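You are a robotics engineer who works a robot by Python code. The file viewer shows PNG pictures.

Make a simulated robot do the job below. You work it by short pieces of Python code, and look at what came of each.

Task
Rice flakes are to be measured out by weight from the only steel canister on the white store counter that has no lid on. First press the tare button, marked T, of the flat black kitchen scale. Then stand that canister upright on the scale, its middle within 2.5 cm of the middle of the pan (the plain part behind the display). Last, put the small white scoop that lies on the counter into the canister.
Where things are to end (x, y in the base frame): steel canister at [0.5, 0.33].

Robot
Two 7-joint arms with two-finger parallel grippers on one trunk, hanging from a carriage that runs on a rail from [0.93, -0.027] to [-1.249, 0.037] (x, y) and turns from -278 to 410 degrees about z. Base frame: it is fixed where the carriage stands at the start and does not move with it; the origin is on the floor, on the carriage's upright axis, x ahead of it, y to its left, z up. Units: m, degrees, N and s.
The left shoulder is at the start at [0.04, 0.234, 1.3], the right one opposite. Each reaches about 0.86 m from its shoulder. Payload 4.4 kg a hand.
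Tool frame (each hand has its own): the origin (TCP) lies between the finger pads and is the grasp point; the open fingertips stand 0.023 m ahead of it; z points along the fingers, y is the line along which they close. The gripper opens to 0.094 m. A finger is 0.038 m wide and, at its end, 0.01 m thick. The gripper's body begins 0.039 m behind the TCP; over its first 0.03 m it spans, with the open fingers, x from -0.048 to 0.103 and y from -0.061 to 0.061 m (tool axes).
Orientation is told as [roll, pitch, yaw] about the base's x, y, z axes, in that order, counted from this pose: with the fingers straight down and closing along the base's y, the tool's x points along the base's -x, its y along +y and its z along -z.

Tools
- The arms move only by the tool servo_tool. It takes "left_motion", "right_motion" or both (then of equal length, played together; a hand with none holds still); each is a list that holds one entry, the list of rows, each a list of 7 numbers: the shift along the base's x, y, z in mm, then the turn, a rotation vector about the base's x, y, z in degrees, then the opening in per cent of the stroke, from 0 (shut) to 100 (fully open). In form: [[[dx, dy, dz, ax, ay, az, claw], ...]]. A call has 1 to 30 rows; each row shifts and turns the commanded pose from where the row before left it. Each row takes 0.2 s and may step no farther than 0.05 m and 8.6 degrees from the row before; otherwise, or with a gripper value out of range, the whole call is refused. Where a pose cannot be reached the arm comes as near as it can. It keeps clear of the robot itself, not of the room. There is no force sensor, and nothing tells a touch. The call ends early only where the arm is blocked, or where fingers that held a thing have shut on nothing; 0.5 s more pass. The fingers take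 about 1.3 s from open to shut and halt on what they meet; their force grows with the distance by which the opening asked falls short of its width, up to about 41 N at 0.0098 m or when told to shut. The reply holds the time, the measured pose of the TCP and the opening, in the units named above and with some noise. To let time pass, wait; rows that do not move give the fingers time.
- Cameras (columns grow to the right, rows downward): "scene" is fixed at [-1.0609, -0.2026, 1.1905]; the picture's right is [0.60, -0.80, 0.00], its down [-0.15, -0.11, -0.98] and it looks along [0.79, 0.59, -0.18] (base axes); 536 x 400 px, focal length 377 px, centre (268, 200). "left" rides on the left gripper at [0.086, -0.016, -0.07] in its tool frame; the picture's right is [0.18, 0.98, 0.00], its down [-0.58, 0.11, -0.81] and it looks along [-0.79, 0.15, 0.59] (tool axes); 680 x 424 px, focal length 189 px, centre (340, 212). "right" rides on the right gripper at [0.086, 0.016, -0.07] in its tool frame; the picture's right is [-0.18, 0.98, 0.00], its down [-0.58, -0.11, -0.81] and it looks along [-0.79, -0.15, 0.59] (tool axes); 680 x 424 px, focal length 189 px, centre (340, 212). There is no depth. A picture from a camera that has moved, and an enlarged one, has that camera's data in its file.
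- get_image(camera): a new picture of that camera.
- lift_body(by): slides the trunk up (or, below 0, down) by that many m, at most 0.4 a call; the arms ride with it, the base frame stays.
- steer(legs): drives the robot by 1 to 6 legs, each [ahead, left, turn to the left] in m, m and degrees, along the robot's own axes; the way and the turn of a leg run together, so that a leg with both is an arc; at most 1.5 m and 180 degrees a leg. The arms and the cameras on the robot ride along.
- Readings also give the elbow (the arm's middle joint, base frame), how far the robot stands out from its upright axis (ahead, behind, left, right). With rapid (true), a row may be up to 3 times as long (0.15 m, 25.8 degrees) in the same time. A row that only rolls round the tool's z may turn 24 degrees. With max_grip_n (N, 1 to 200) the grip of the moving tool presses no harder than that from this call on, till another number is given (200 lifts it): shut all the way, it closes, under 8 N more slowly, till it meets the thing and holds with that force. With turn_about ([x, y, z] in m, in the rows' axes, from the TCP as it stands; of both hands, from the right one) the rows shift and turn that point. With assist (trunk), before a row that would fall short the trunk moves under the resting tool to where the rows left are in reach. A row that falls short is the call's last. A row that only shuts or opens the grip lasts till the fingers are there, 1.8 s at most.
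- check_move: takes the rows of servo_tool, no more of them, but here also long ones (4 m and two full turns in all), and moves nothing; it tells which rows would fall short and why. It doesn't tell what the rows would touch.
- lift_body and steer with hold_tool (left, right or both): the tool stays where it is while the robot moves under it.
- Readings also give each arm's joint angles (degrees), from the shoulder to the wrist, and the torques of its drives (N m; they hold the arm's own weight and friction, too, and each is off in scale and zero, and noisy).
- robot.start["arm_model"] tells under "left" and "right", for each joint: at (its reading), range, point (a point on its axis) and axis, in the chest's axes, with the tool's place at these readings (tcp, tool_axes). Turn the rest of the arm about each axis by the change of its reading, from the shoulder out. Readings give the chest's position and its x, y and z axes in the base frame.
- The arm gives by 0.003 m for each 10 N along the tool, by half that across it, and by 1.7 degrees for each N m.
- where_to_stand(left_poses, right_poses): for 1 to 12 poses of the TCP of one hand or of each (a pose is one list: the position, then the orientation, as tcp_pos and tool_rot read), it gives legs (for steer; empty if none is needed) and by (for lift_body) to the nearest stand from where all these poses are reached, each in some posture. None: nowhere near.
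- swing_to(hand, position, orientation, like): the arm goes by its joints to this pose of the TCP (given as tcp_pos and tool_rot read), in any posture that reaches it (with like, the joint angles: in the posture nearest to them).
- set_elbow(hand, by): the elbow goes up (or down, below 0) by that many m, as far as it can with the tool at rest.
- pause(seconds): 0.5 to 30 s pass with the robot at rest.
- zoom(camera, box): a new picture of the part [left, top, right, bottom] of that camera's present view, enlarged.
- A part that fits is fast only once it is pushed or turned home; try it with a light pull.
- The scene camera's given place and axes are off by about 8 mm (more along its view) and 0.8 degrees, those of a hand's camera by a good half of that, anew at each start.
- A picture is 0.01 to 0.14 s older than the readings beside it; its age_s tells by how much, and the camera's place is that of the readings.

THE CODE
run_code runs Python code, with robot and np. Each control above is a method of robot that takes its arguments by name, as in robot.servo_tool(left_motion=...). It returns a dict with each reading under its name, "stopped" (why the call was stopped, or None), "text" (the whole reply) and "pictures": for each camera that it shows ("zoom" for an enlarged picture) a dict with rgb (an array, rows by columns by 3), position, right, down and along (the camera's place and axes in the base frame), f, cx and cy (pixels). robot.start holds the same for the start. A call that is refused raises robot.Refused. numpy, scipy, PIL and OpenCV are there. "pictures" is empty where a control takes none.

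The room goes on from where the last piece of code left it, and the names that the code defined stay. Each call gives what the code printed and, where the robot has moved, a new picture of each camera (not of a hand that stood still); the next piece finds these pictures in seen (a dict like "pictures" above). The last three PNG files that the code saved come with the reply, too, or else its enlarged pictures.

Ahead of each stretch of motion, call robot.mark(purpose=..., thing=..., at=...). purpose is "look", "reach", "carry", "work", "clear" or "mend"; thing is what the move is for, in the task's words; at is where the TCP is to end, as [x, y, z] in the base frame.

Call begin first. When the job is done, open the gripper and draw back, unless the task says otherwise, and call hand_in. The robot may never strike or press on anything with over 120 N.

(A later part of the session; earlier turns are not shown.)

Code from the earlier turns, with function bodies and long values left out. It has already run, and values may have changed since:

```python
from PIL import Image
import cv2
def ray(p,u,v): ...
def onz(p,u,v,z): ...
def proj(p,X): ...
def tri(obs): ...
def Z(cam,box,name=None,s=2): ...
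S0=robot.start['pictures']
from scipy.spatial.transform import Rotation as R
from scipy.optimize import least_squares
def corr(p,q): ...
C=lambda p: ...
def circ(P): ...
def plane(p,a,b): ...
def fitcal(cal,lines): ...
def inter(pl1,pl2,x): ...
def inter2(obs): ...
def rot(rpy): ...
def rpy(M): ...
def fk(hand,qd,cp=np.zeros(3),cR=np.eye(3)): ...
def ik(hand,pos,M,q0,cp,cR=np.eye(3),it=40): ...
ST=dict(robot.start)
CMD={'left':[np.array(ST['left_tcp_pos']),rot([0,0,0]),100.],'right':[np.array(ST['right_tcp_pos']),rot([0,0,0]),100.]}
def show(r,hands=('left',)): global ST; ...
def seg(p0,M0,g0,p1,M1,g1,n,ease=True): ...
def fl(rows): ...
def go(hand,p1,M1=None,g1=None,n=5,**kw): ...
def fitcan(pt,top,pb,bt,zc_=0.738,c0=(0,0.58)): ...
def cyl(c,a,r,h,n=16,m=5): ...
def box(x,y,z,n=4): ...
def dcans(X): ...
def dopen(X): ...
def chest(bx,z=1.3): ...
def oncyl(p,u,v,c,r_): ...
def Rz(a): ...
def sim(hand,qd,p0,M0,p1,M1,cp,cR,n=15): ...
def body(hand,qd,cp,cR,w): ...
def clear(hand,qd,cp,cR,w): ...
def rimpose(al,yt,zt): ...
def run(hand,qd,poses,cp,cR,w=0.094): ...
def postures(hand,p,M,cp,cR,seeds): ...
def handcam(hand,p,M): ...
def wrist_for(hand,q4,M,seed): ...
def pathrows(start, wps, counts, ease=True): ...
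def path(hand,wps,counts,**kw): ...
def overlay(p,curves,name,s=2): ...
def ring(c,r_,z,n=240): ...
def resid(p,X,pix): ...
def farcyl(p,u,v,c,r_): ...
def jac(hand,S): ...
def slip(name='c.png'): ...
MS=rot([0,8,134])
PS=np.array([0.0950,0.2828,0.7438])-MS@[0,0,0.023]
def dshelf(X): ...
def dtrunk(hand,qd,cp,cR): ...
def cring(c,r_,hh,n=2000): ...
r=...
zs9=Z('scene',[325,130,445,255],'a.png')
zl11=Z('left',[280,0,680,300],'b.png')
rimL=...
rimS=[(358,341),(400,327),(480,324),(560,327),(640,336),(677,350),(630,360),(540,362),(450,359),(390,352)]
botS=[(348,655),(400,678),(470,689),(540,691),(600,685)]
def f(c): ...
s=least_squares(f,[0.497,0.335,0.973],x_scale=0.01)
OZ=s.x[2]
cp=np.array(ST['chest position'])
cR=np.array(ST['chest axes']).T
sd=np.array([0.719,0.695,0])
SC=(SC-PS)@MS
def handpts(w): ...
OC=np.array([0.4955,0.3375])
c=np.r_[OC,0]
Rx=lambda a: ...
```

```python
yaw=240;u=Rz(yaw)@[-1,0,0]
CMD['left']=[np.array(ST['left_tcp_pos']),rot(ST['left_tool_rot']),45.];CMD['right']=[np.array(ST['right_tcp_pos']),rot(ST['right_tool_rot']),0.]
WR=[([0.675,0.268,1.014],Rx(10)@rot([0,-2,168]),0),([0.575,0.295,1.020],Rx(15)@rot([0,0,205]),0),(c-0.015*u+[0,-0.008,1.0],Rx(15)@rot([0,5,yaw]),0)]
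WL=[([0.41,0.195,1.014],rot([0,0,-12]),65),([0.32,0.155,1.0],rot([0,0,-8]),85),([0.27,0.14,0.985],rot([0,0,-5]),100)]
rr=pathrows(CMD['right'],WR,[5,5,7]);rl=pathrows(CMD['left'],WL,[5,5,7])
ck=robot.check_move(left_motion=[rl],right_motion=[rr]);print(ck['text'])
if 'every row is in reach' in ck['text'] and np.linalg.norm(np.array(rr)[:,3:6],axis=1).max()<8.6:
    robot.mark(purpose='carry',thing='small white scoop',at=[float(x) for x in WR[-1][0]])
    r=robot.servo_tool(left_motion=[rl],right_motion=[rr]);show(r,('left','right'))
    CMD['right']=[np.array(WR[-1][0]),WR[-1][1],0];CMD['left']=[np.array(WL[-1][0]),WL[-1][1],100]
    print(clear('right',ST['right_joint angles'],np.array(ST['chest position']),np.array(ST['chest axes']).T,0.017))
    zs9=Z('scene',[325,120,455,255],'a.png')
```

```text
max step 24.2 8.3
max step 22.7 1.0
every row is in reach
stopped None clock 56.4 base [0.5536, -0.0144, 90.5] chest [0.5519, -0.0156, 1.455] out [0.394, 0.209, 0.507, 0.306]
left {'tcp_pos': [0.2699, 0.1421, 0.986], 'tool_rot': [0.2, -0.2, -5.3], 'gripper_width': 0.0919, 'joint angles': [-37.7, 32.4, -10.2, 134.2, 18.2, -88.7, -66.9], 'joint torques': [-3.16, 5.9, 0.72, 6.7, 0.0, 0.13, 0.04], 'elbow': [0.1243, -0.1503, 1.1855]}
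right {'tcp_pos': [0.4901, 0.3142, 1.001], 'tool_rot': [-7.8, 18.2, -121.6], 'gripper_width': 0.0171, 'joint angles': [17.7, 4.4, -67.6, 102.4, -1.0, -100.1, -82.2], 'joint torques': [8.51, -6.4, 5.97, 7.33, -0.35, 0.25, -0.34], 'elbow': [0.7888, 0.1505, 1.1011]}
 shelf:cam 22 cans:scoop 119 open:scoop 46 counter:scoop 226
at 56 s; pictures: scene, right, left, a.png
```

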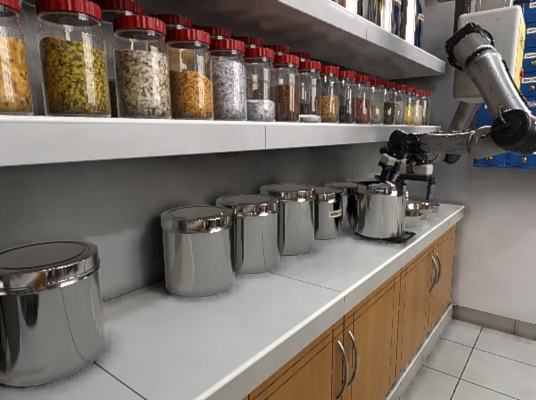

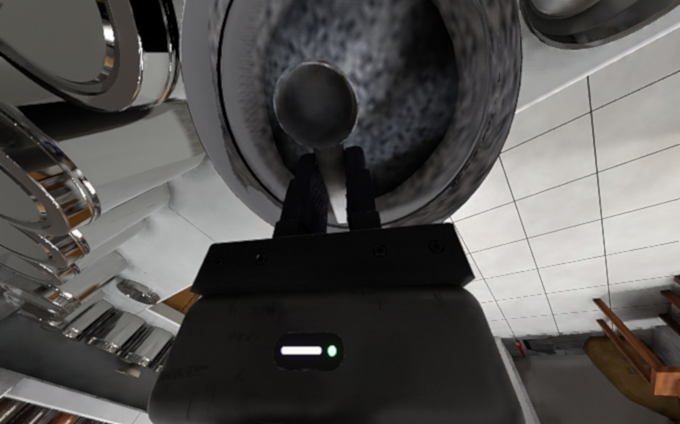

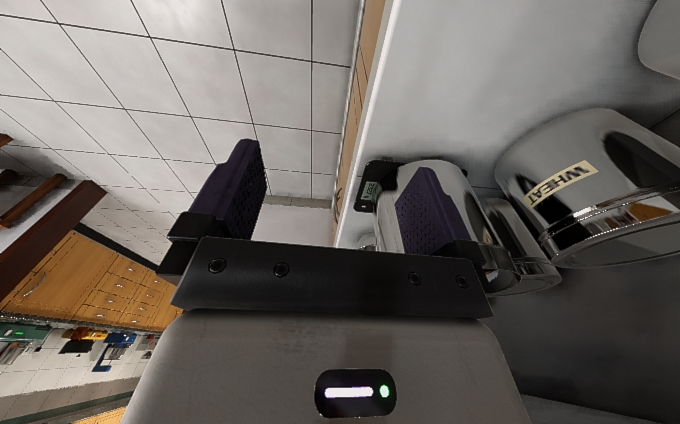

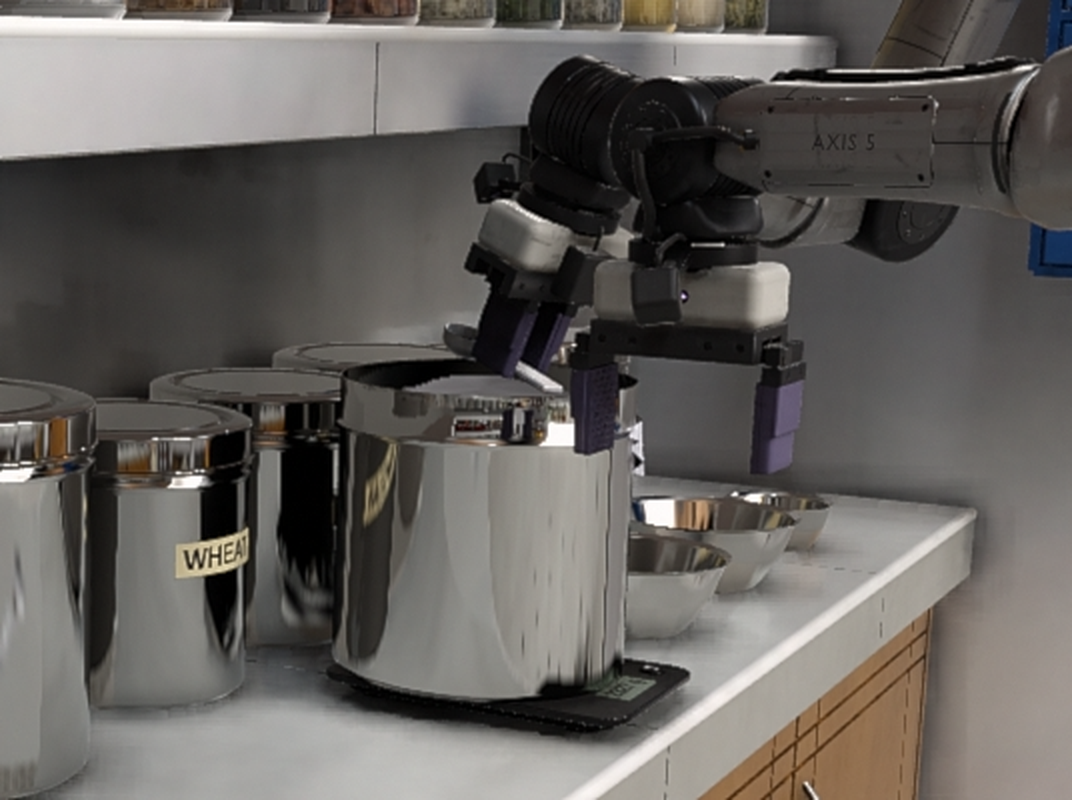

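```python
zr12=Z('right',[160,0,560,250])
def ortho(p,z,n=200):
    xs=np.linspace(-0.1,0.1,n);X,Y=np.meshgrid(xs,xs);P=np.c_[OC[0]+X.ravel(),OC[1]-Y.ravel(),np.full(n*n,z)]
    uv=proj(p,P).astype(np.float32);g=p['rgb'].astype(np.float32).mean(2)
    return cv2.remap(g,uv[:,0].reshape(n,n),uv[:,1].reshape(n,n),cv2.INTER_LINEAR)
def hp(a):
    a=np.log(a+8);return cv2.GaussianBlur(a,(0,0),1.0)-cv2.GaussianBlur(a,(0,0),4)
for (px,py) in[(0.0,0.0),(0.03,0.0),(0.03,0.03),(0.0,-0.03),(0.05,0.03),(0.02,0.05),(-0.02,-0.03),(0.03,-0.03)]:
    best=[]
    for z in np.arange(0.86,0.915,0.002):
        A=hp(ortho(zl11,z));B=hp(ortho(zr12,z));i=int(100-py*1000);j=int(100+px*1000)
        m=cv2.matchTemplate(B[i-17:i+18,j-17:j+18],A[i-14:i+15,j-14:j+15],cv2.TM_CCOEFF_NORMED);k=np.unravel_index(m.argmax(),m.shape)
        best.append((round(float(m.max()),2),round(float(z),3),int(k[1])-3,int(k[0])-3))
    print((px,py),sorted(best)[::-1][:4])
P=[onz(seen['right'],u_,v_,OZ) for u_,v_ in[(181,5),(183,85),(205,150),(240,198),(272,222),(430,226),(470,195),(505,142),(521,70),(518,5)]];print('rim by right cam',circ(P))
overlay(zr12,[ring(OC,0.1012,OZ),ring(OC,0.1,0.876)],'a.png')
Image.fromarray(np.clip(np.hstack([ortho(zl11,0.885),ortho(zr12,0.885)])*2,0,255).astype(np.uint8)).resize((1400,700)).save('b.png')
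```

```text
(0.0, 0.0) [(0.4, 0.914, -2, 3), (0.33, 0.912, -3, 3), (0.3, 0.872, -2, 0), (0.3, 0.87, -2, 1)]
(0.03, 0.0) [(0.78, 0.896, 1, -3), (0.74, 0.898, 2, -3), (0.74, 0.894, -1, -2), (0.7, 0.892, -3, -1)]
(0.03, 0.03) [(0.73, 0.898, 3, -3), (0.71, 0.896, 1, -2), (0.7, 0.894, 0, -1), (0.63, 0.892, -1, 1)]
(0.0, -0.03) [(0.36, 0.892, 1, -3), (0.36, 0.89, -1, -3), (0.34, 0.888, -2, -2), (0.3, 0.894, 1, -3)]
(0.05, 0.03) [(0.88, 0.892, -2, 0), (0.87, 0.89, -3, 1), (0.79, 0.894, 0, -1), (0.73, 0.896, 1, -3)]
(0.02, 0.05) [(0.39, 0.86, -2, 1), (0.37, 0.894, 3, -2), (0.37, 0.862, -1, 0), (0.35, 0.906, 1, -3)]
(-0.02, -0.03) [(0.49, 0.914, 3, 2), (0.46, 0.912, 2, 3), (0.39, 0.91, 0, 3), (0.35, 0.908, -1, 3)]
(0.03, -0.03) [(0.53, 0.884, -3, -1), (0.51, 0.886, -2, -2), (0.48, 0.882, -3, 0), (0.46, 0.888, -1, -3)]
rim by right cam (array([0.4985, 0.3436, 0.0949]), np.float64(0.0013740945314019426))
at 56 s; pictures: a.png, b.png
```

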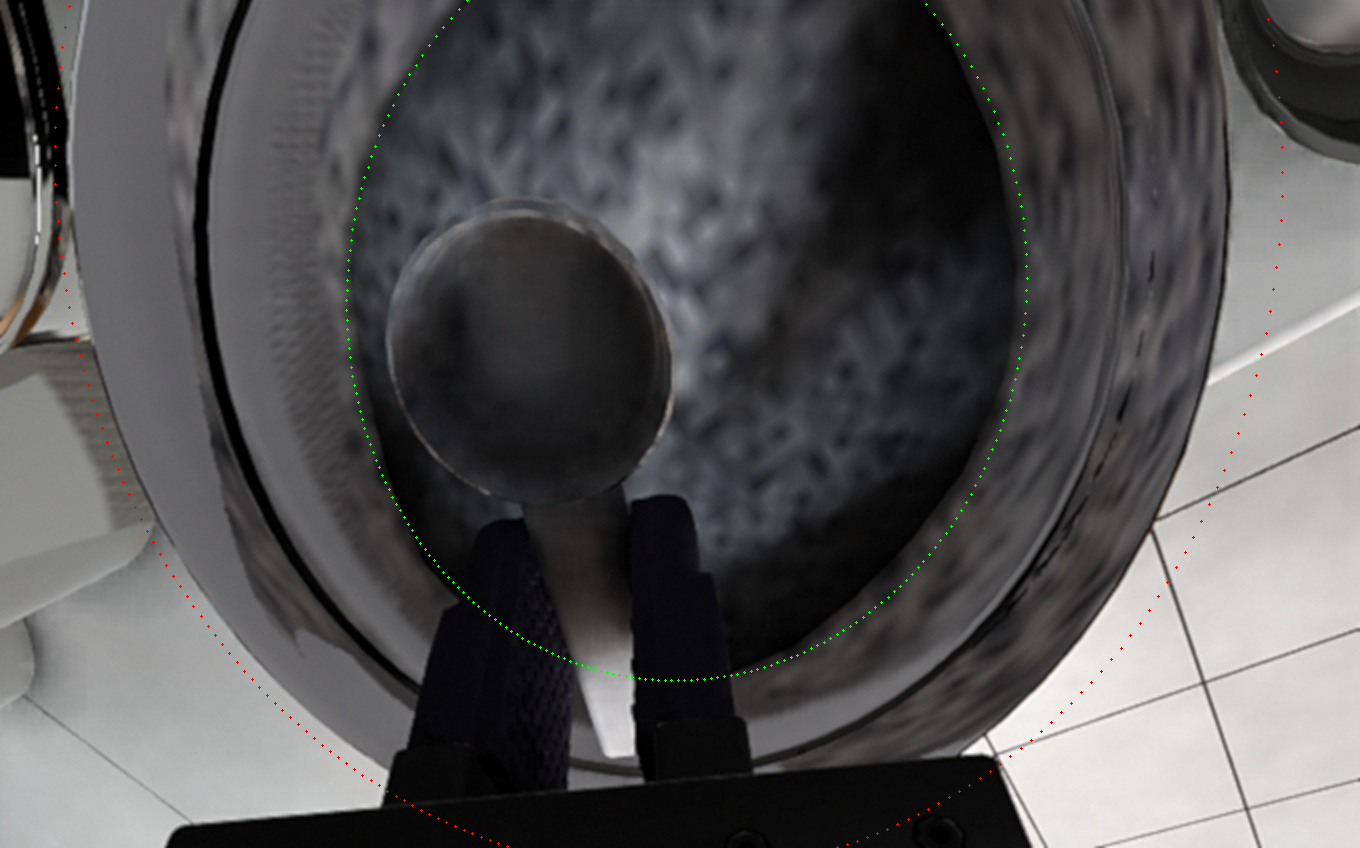

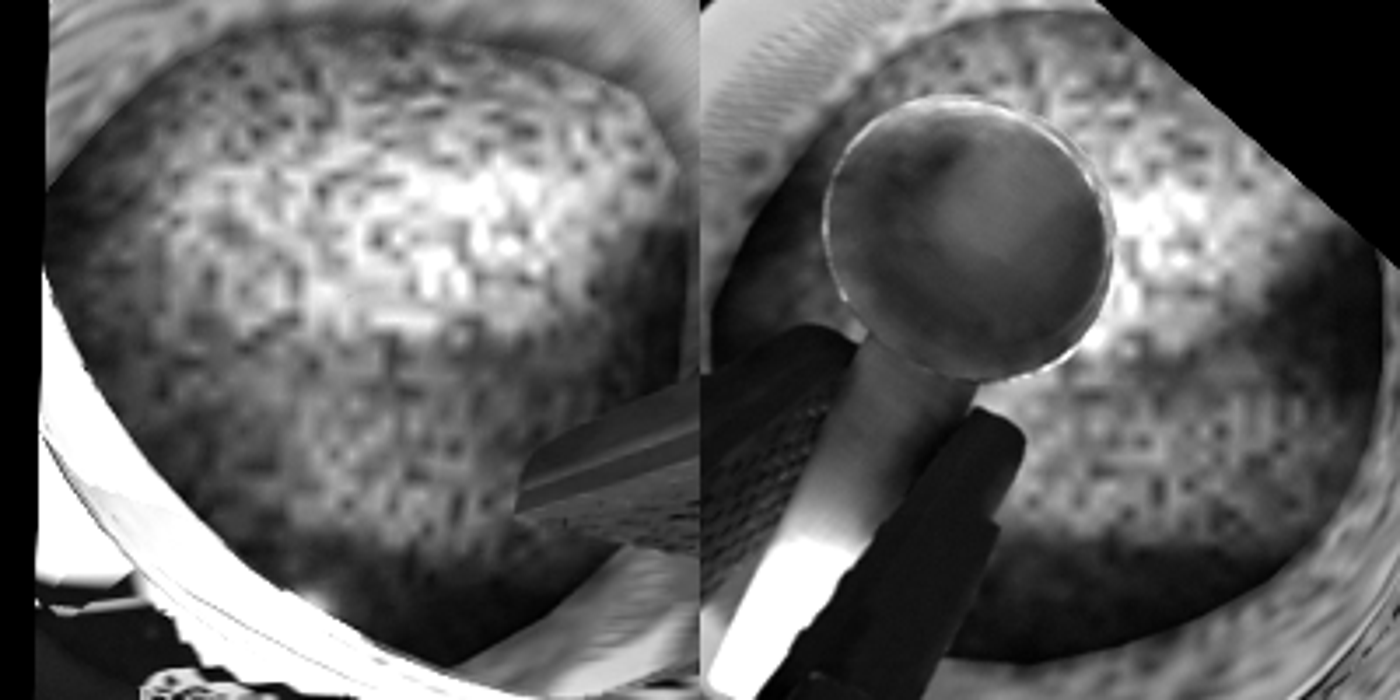

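```python
OC=np.array([0.496,0.339]);c=np.r_[OC,0]
CMD['right']=[np.array(ST['right_tcp_pos']),rot(ST['right_tool_rot']),0.]
WD=[(c-0.015*u+[0,-0.006,0.955],Rx(10)@rot([0,6,yaw]),0),(c-0.015*u+[0,0,0.920],rot([0,8.5,yaw]),0)]
_=run('right',ST['right_joint angles'],[w_[:2] for w_ in WD],np.array(ST['chest position']),np.array(ST['chest axes']).T,0.03)
robot.mark(purpose='carry',thing='small white scoop',at=[float(x) for x in WD[-1][0]])
r=path('right',WD,[3,5])
zs9=Z('scene',[325,120,455,255],'a.png')
zl12=Z('left',[335,150,425,220],'b.png')
zr13=Z('right',[160,0,560,250],'c.png')
```

```text
r [0.488 0.32  0.955] [ 17.   4. -67.  94.   2. -94. -83.] 0.0 [0.78 0.15 1.1 ]  shelf:wr 22 cans:scoop 102 open:body 18 counter:scoop 182
   r [0.488 0.326 0.92 ] [ 18.   1. -64.  85.   8. -92. -86.] 0.0 [0.77 0.15 1.1 ]  shelf:wr 24 cans:cam 87 open:cam 20 counter:scoop 152
max step 20.1 2.1
every row is in reach
stopped None clock 58.3 base [0.5535, -0.0144, 90.5] chest [0.5516, -0.0155, 1.455] out [0.427, 0.209, 0.508, 0.303]
right {'tcp_pos': [0.4884, 0.3264, 0.9216], 'tool_rot': [0.0, 8.3, -120.0], 'gripper_width': 0.0171, 'joint angles': [18.3, 1.2, -64.5, 84.5, 8.7, -92.0, -86.3], 'joint torques': [9.43, -6.49, 5.45, 7.0, -0.27, 0.27, -0.28], 'elbow': [0.7648, 0.1585, 1.1021]}
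aim [0.4885 0.326  0.92  ] [   0.     8.5 -120. ]
at 58 s; pictures: scene, right, a.png, b.png, c.png
```

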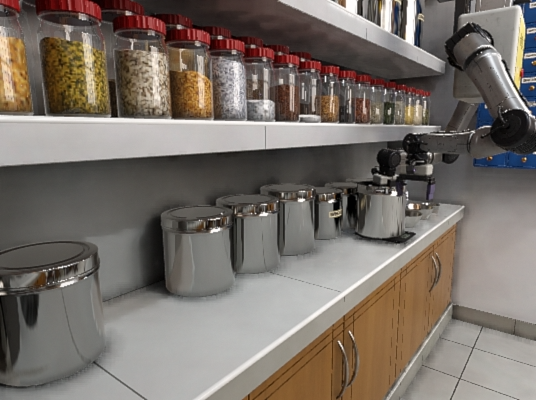

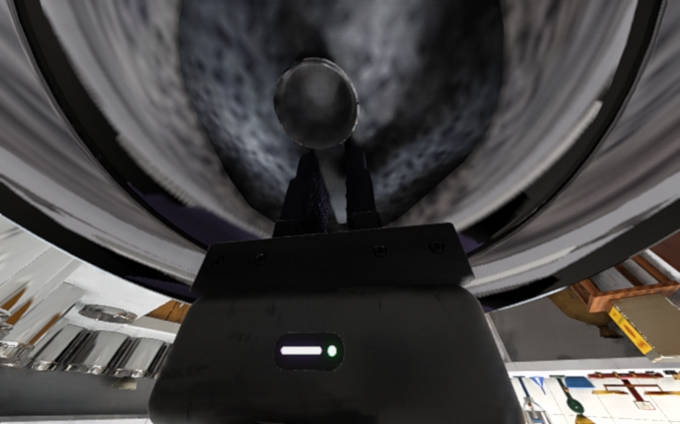

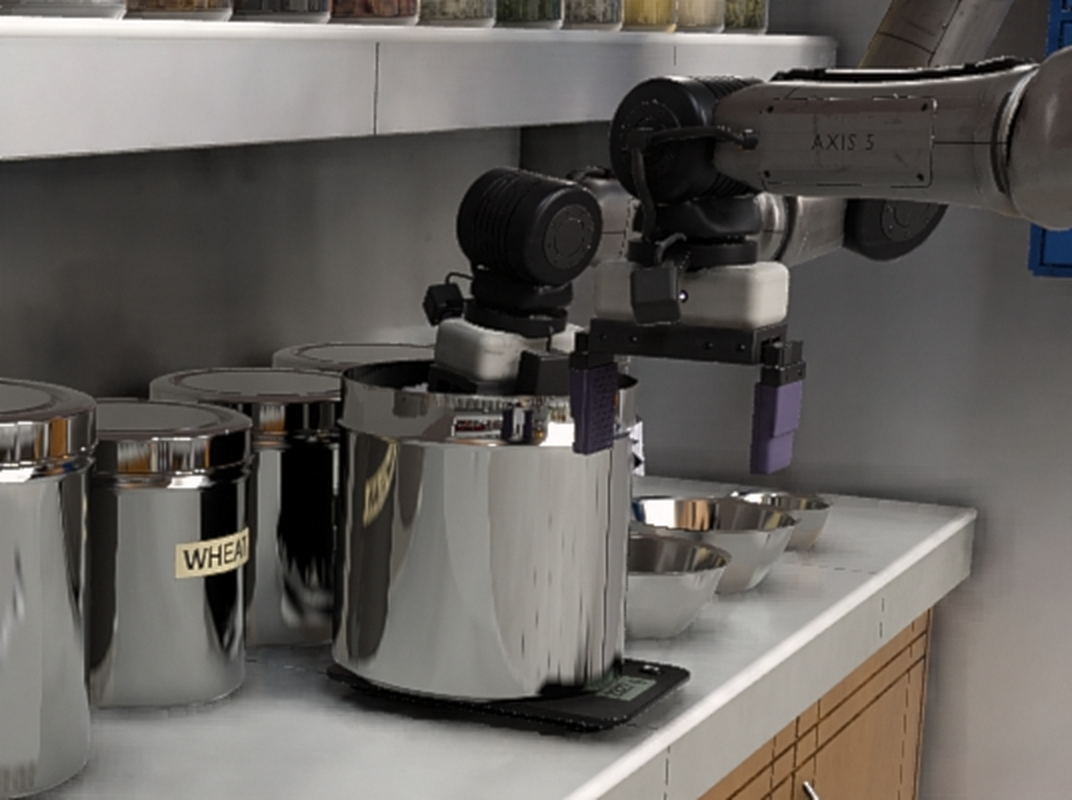

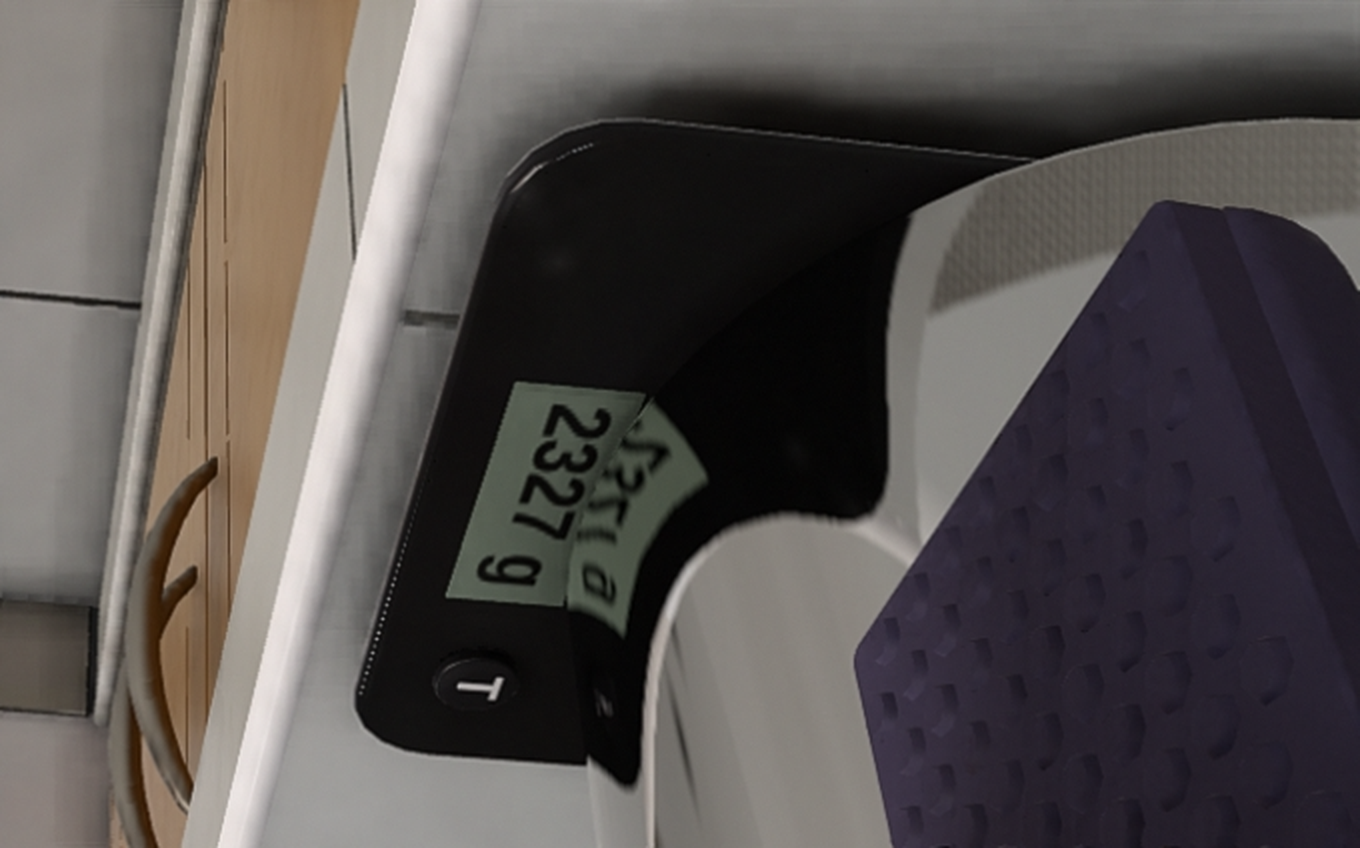

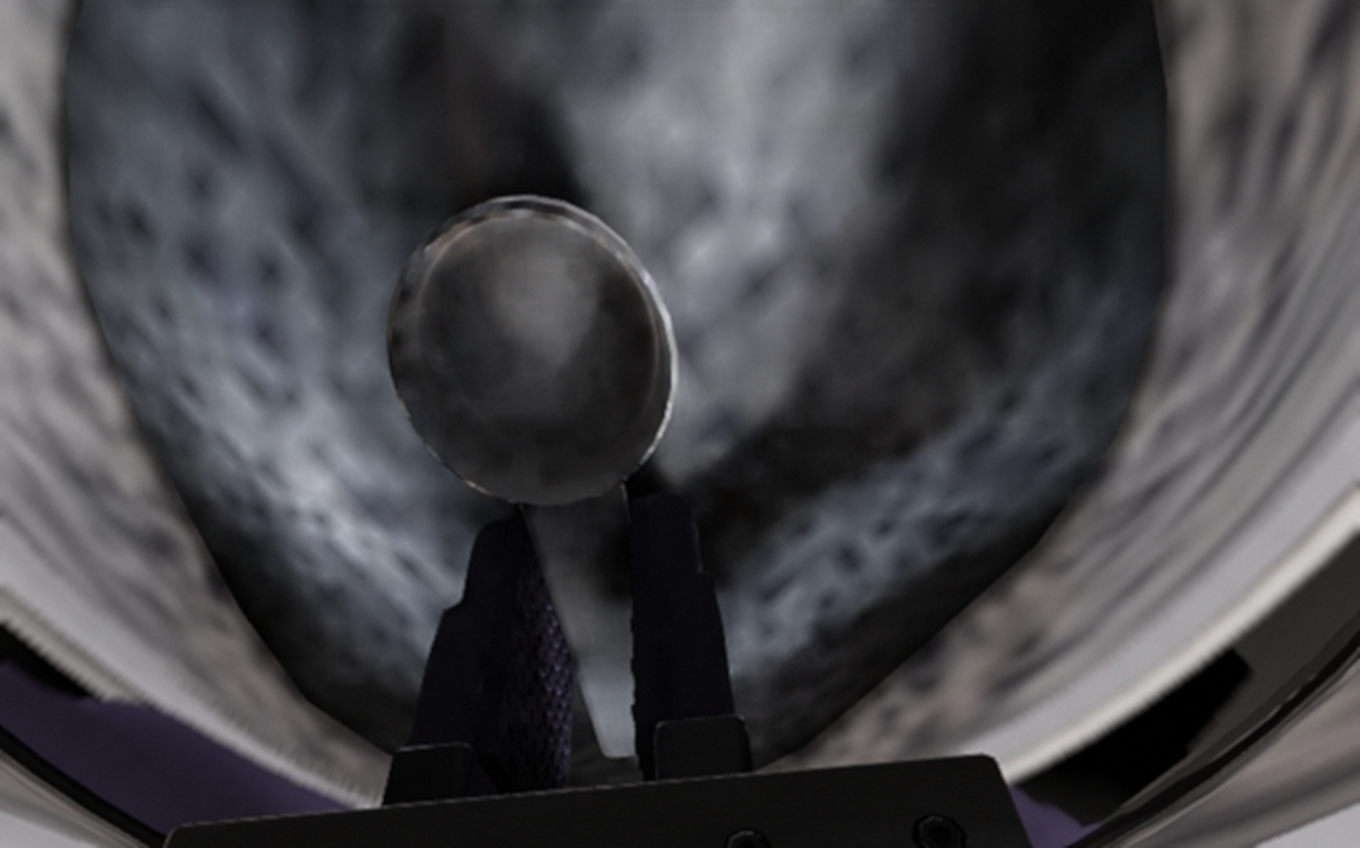

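```python
P=CMD['right'][0]+[0,0,-0.007]
robot.mark(purpose='carry',thing='small white scoop',at=[float(x) for x in P])
r=go('right',P,n=2)
zl12=Z('left',[335,150,425,220],'b.png',1)
zr14=Z('right',[160,0,560,250],'c.png')
```

```text
stopped None clock 59.2 base [0.5536, -0.0144, 90.5] chest [0.5519, -0.0156, 1.455] out [0.427, 0.209, 0.507, 0.303]
right {'tcp_pos': [0.4899, 0.3264, 0.9124], 'tool_rot': [0.0, 8.3, -120.0], 'gripper_width': 0.0171, 'joint angles': [18.1, 1.2, -64.7, 83.2, 8.5, -90.7, -86.3], 'joint torques': [10.2, -7.5, 5.52, 7.1, -0.21, 0.28, -0.33], 'elbow': [0.762, 0.1559, 1.1026]}
at 59 s; pictures: scene, right, b.png, c.png
```

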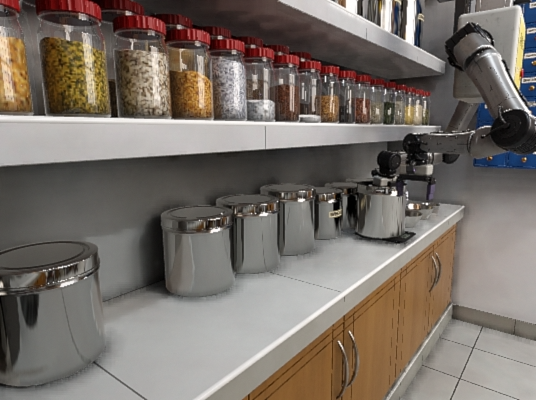

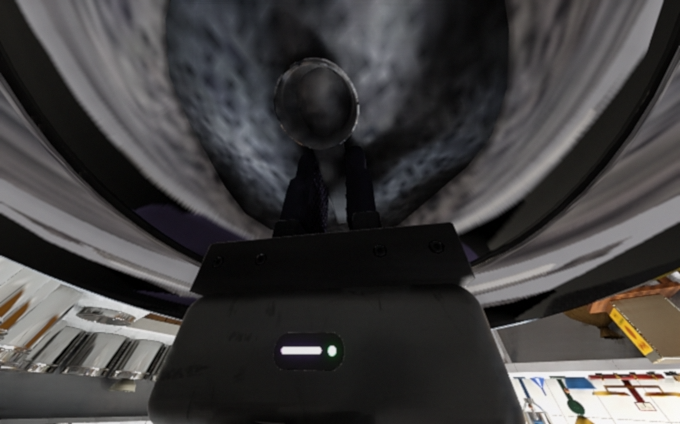

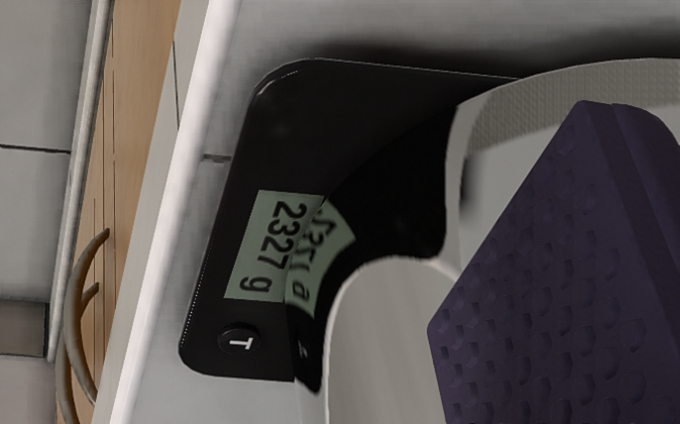

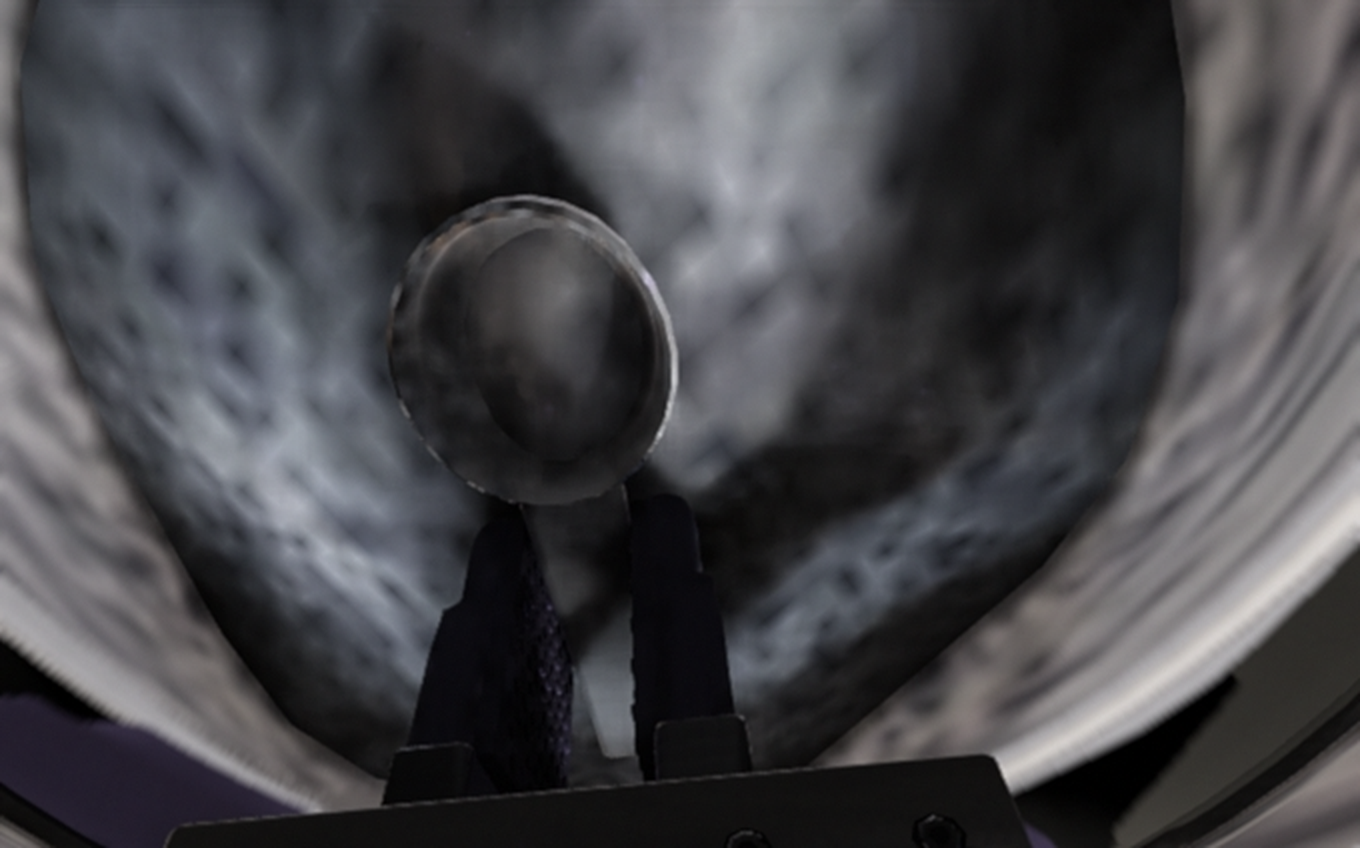

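```python
cp=np.array(ST['chest position']);cR=np.array(ST['chest axes']).T
WU=[(c-0.015*u+[0,-0.007,0.957],Rx(10)@rot([0,6,yaw]),50),(c-0.015*u+[0.003,-0.014,1.006],Rx(15)@rot([0,5,yaw]),70)]
_=run('right',ST['right_joint angles'],[w_[:2] for w_ in WU],cp,cR,0.066)
robot.mark(purpose='clear',thing='small white scoop',at=[float(x) for x in WU[-1][0]])
r=robot.servo_tool(right_motion=[[[0,0,0,0,0,0,42]]]);show(r,('right',));CMD['right'][2]=42
if r['right_gripper_width']>0.03: r=path('right',WU,[3,3])
zl12=Z('left',[335,150,425,220],'b.png',1)
zr15=Z('right',[160,0,560,250]);Image.fromarray((255*(zr15['rgb']/255.)**0.7).astype(np.uint8)).resize((1360,848)).save('c.png')
```

```text
r [0.488 0.319 0.957] [ 17.   4. -67.  94.   2. -95. -83.] 0.0 [0.78 0.15 1.1 ]  shelf:wr 23 cans:scoop 103 open:body 19 counter:scoop 184
   r [0.492 0.312 1.006] [  18.    5.  -68.  104.   -1. -101.  -82.] 0.0 [0.79 0.15 1.1 ]  shelf:cam 18 cans:scoop 124 open:fing 37 counter:scoop 231
stopped None clock 59.9 base [0.5536, -0.0144, 90.5] chest [0.5518, -0.0156, 1.455] out [0.427, 0.209, 0.507, 0.303]
right {'tcp_pos': [0.4895, 0.3266, 0.9125], 'tool_rot': [0.0, 8.3, -120.0], 'gripper_width': 0.0394, 'joint angles': [18.2, 1.2, -64.7, 83.1, 8.5, -90.7, -86.3], 'joint torques': [9.34, -6.78, 5.57, 7.04, -0.16, 0.22, -0.37], 'elbow': [0.762, 0.1559, 1.1026]}
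max step 20.4 3.4
every row is in reach
stopped None clock 61.7 base [0.5536, -0.0144, 90.5] chest [0.5519, -0.0157, 1.4543] out [0.392, 0.209, 0.508, 0.306]
right {'tcp_pos': [0.4911, 0.3117, 1.0068], 'tool_rot': [-7.7, 17.6, -121.7], 'gripper_width': 0.0661, 'joint angles': [17.6, 4.4, -67.3, 103.7, -0.6, -101.5, -82.4], 'joint torques': [8.46, -6.87, 5.6, 6.75, -0.43, 0.36, -0.36], 'elbow': [0.7855, 0.1508, 1.0992]}
aim [0.4915 0.312  1.006 ] [  -7.8163   17.9072 -121.5644]
at 62 s; pictures: scene, right, b.png, c.png
```

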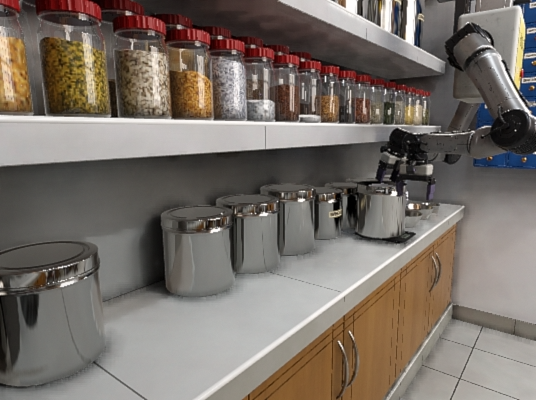

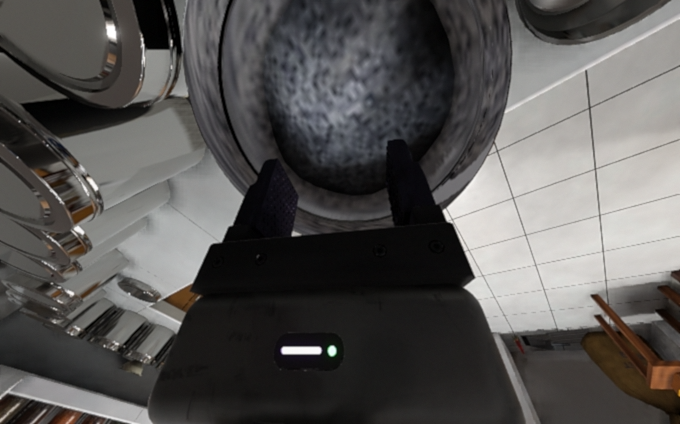

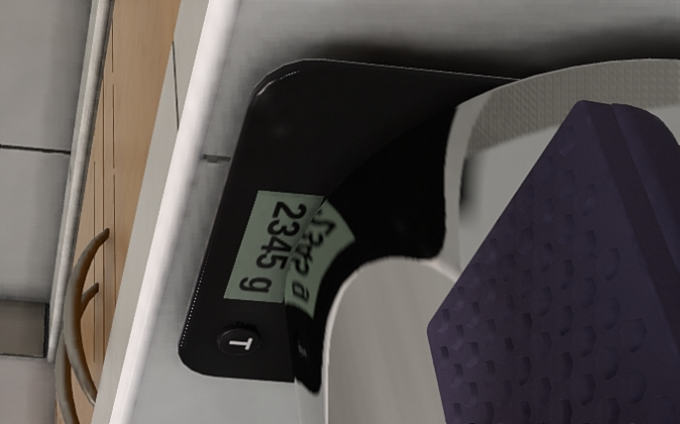

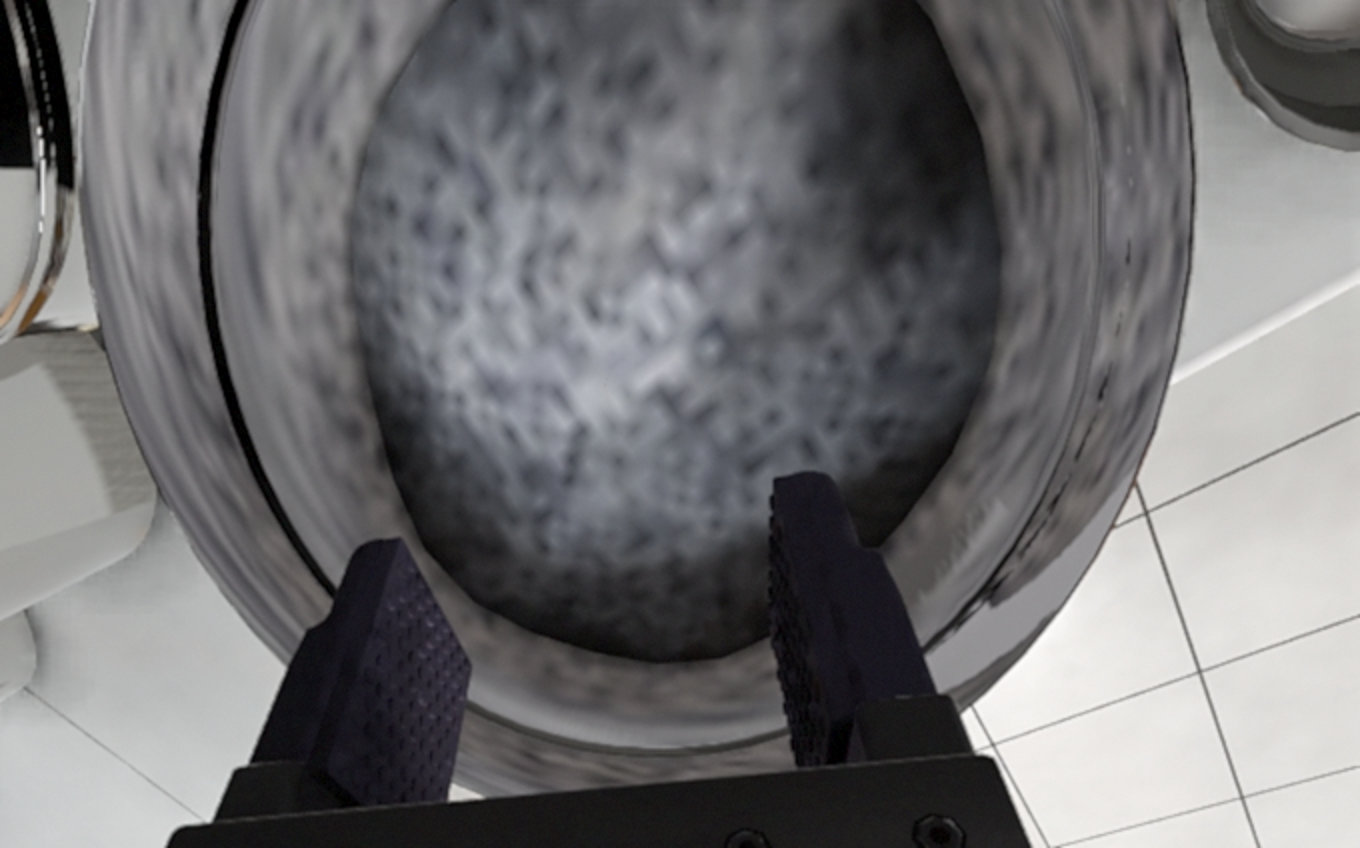

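```python
def handpts(w):
    return {'fing':np.vstack([box((-.019,.019),(s*w/2,s*(w/2+.013)),(-.039,.023),6) for s in(1,-1)]),
     'body':np.vstack([box((-.027,.027),(-.058,.058),(-.058,-.039),9),box((-.03,.03),(-.055,.055),(-.092,-.058),6),box((-.05,-.03),(-.022,.022),(-.085,-.048))]),
     'cam':box((.068,.105),(-.034,.002),(-.095,-.053))}
WB=[([0.515,0.288,1.022],Rx(14)@rot([0,-2,228]),80),([0.58,0.24,1.025],Rx(14)@rot([0,-4,215]),95),([0.68,0.19,1.01],Rx(12)@rot([0,-3,205]),100)]
_=run('right',ST['right_joint angles'],[w_[:2] for w_ in WB],cp,cR,0.09)
robot.mark(purpose='clear',thing='small white scoop',at=WB[-1][0])
r=path('right',WB,[3,3,4])
zs9=Z('scene',[325,150,455,255],'a.png')
a=S0['scene']['rgb'].astype(float).mean(2);b=robot.get_image(camera='scene')['pictures']['scene']['rgb'].astype(float).mean(2)
Image.fromarray(np.dstack([a,b,b]).astype(np.uint8)).resize((1340,1000)).save('c.png')
zl12=Z('left',[335,130,515,250],'b.png')
```

```text
r [0.515 0.288 1.022] [  12.    7.  -61.  112.    3. -104.  -76.] 0.0 [0.8  0.12 1.09]  shelf:cam 16 cans:fing 169 open:fing 15 counter:fing 247
   r [0.58  0.24  1.025] [   1.   15.  -56.  125.    1. -104.  -67.] 0.0 [0.86 0.05 1.09]  shelf:cam 64 cans:fing 186 open:fing 42 counter:fing 250
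   r [0.68 0.19 1.01] [-12.  30. -48. 135.   3. -95. -60.] 0.0 [ 0.96 -0.02  1.12]  shelf:body 114 cans:fing 231 open:fing 76 counter:fing 236
max step 37.1 6.0
every row is in reach
stopped None clock 64.2 base [0.5535, -0.0144, 90.5] chest [0.5517, -0.0156, 1.4541] out [0.268, 0.209, 0.508, 0.482]
right {'tcp_pos': [0.6812, 0.1891, 1.0119], 'tool_rot': [-11.0, 2.0, -154.9], 'gripper_width': 0.094, 'joint angles': [-12.4, 30.2, -47.3, 135.1, 2.9, -95.5, -60.2], 'joint torques': [0.4, 3.93, 4.27, 6.91, -0.19, 0.45, -0.35], 'elbow': [0.9539, -0.0264, 1.1212]}
aim [0.68 0.19 1.01] [ -10.8686    2.0949 -154.9138]
at 64 s; pictures: scene, right, a.png, c.png, b.png
```

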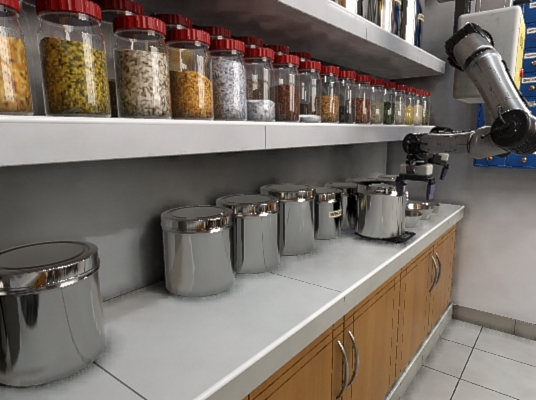

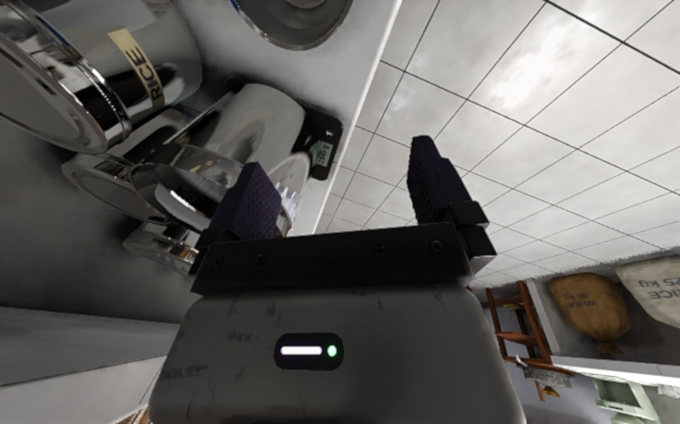

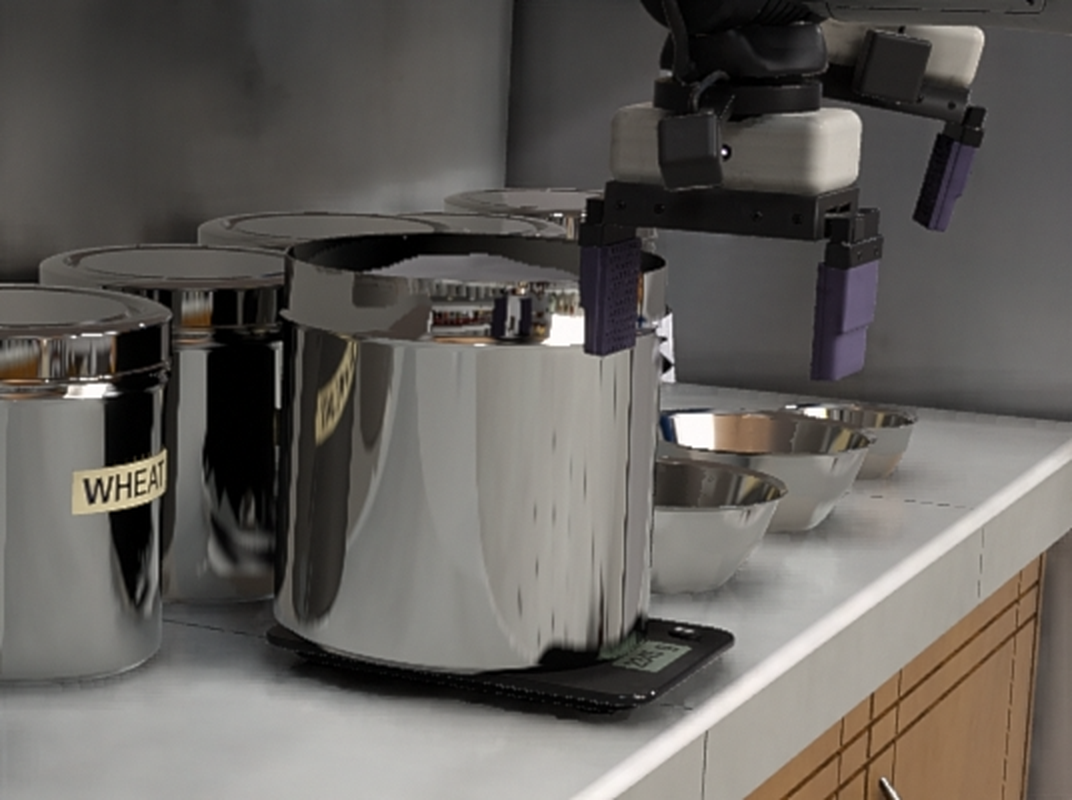

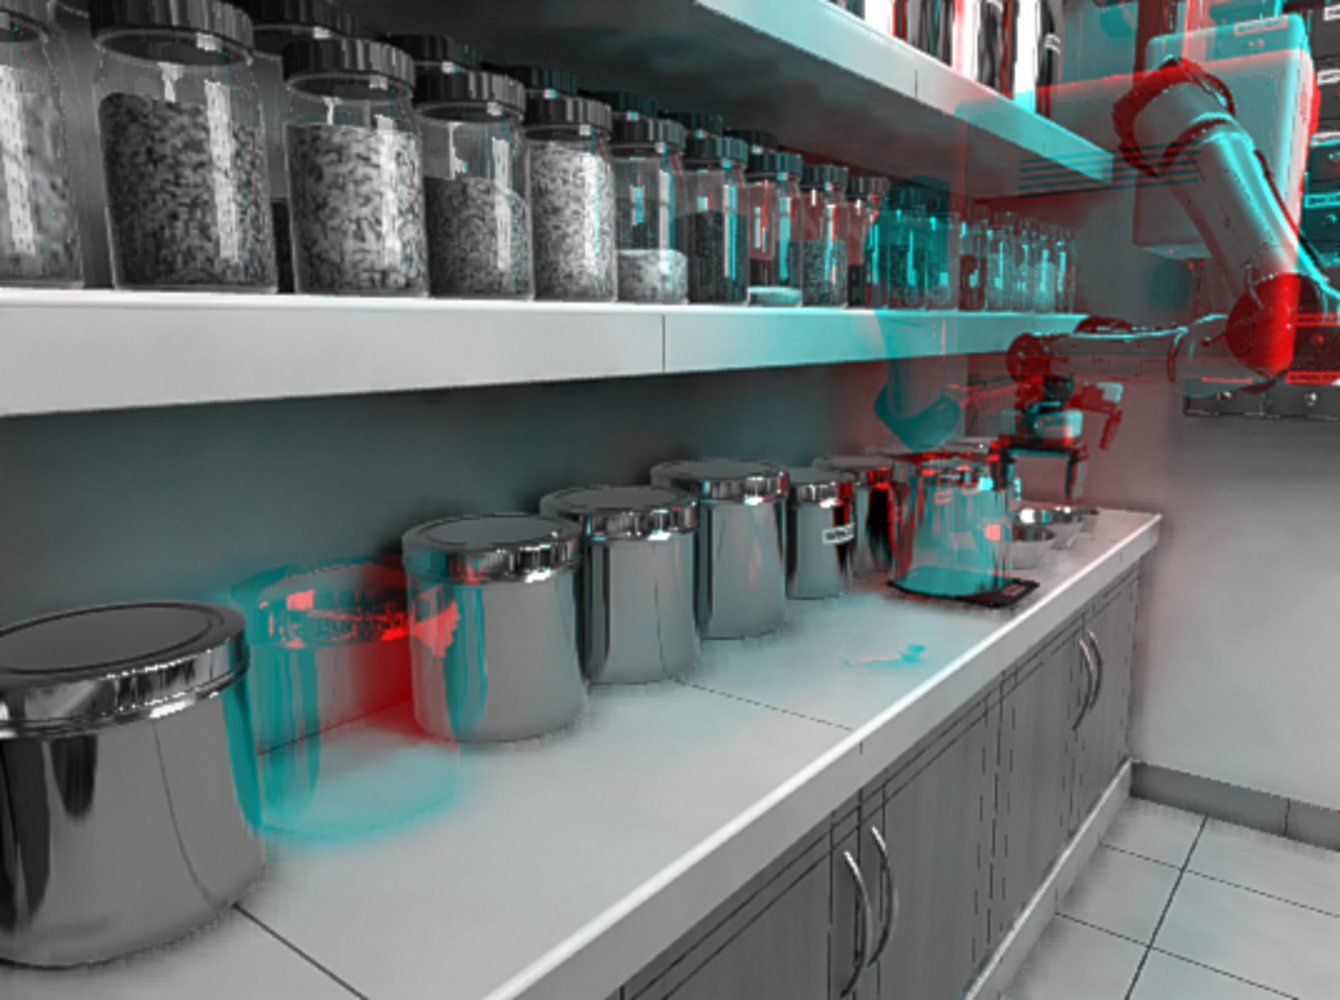

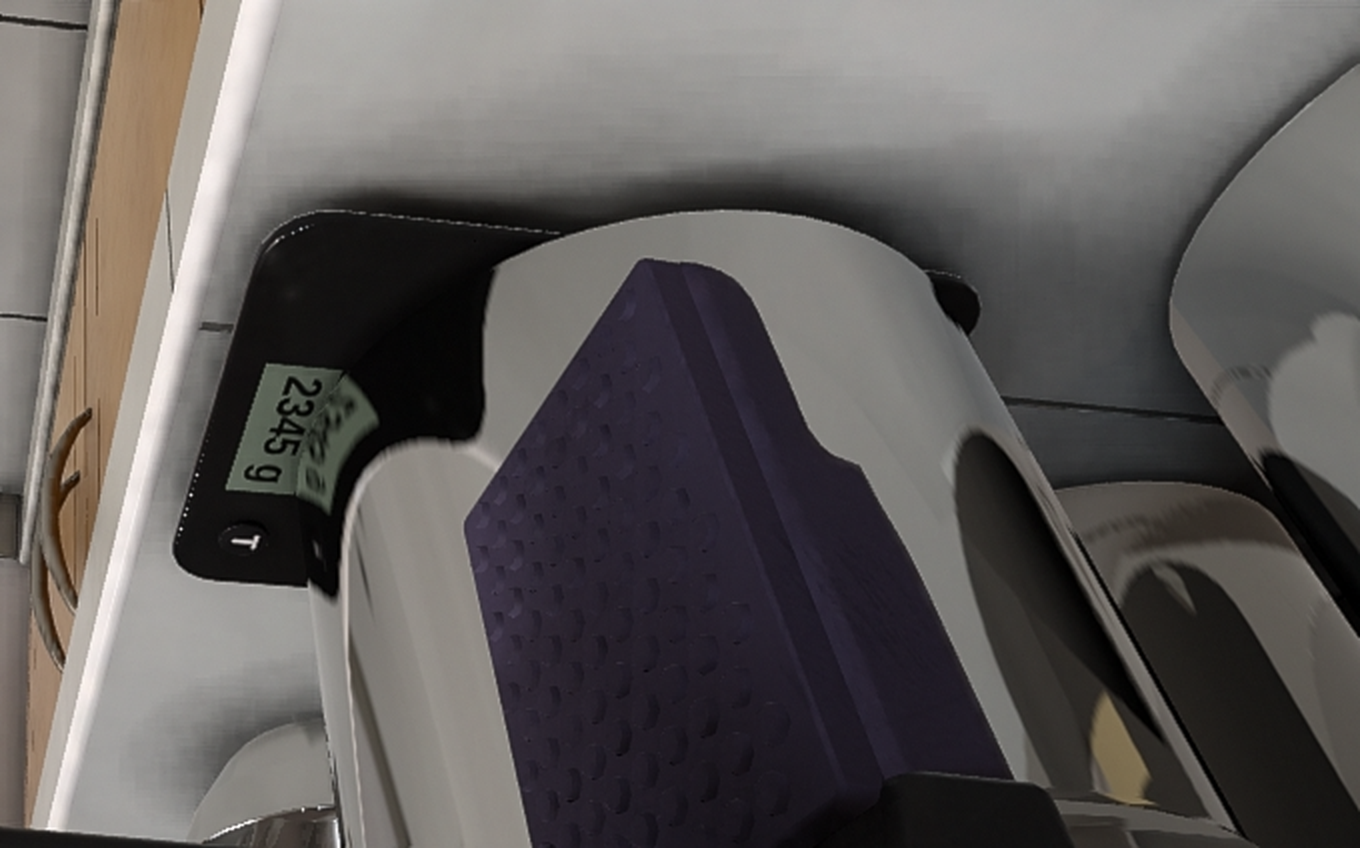

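```python
cb=circ([onz(zl12,u_/2,v_/2,0.759) for u_,v_ in[(297,495),(312,425),(342,372),(495,268),(560,234),(650,214),(740,209),(830,221),(900,252)]]);print('base',cb)
d=np.array([onz(zl12,u_/2,v_/2,0.7575) for u_,v_ in[(267,363),(340,369),(226,489),(296,495)]]);print('display',d)
print('back edge',onz(zl12,979/2,305/2,0.7575),'near edge',onz(zl12,450/2,222/2,0.7575),'far edge',onz(zl12,260/2,583/2,0.7575))
```

```text
base (array([0.5019, 0.3417, 0.1039]), np.float64(0.0018919799615246535))
display [[0.4693 0.2185 0.7575]
 [0.4698 0.2417 0.7575]
 [0.5304 0.2169 0.7575]
 [0.5314 0.2418 0.7575]]
back edge [0.4264 0.4233 0.7575] near edge [0.4112 0.2577 0.7575] far edge [0.5841 0.24   0.7575]
at 64 s; pictures: none, as the robot has not moved
```

Request:
hand_in()

```text
Handed in.
```

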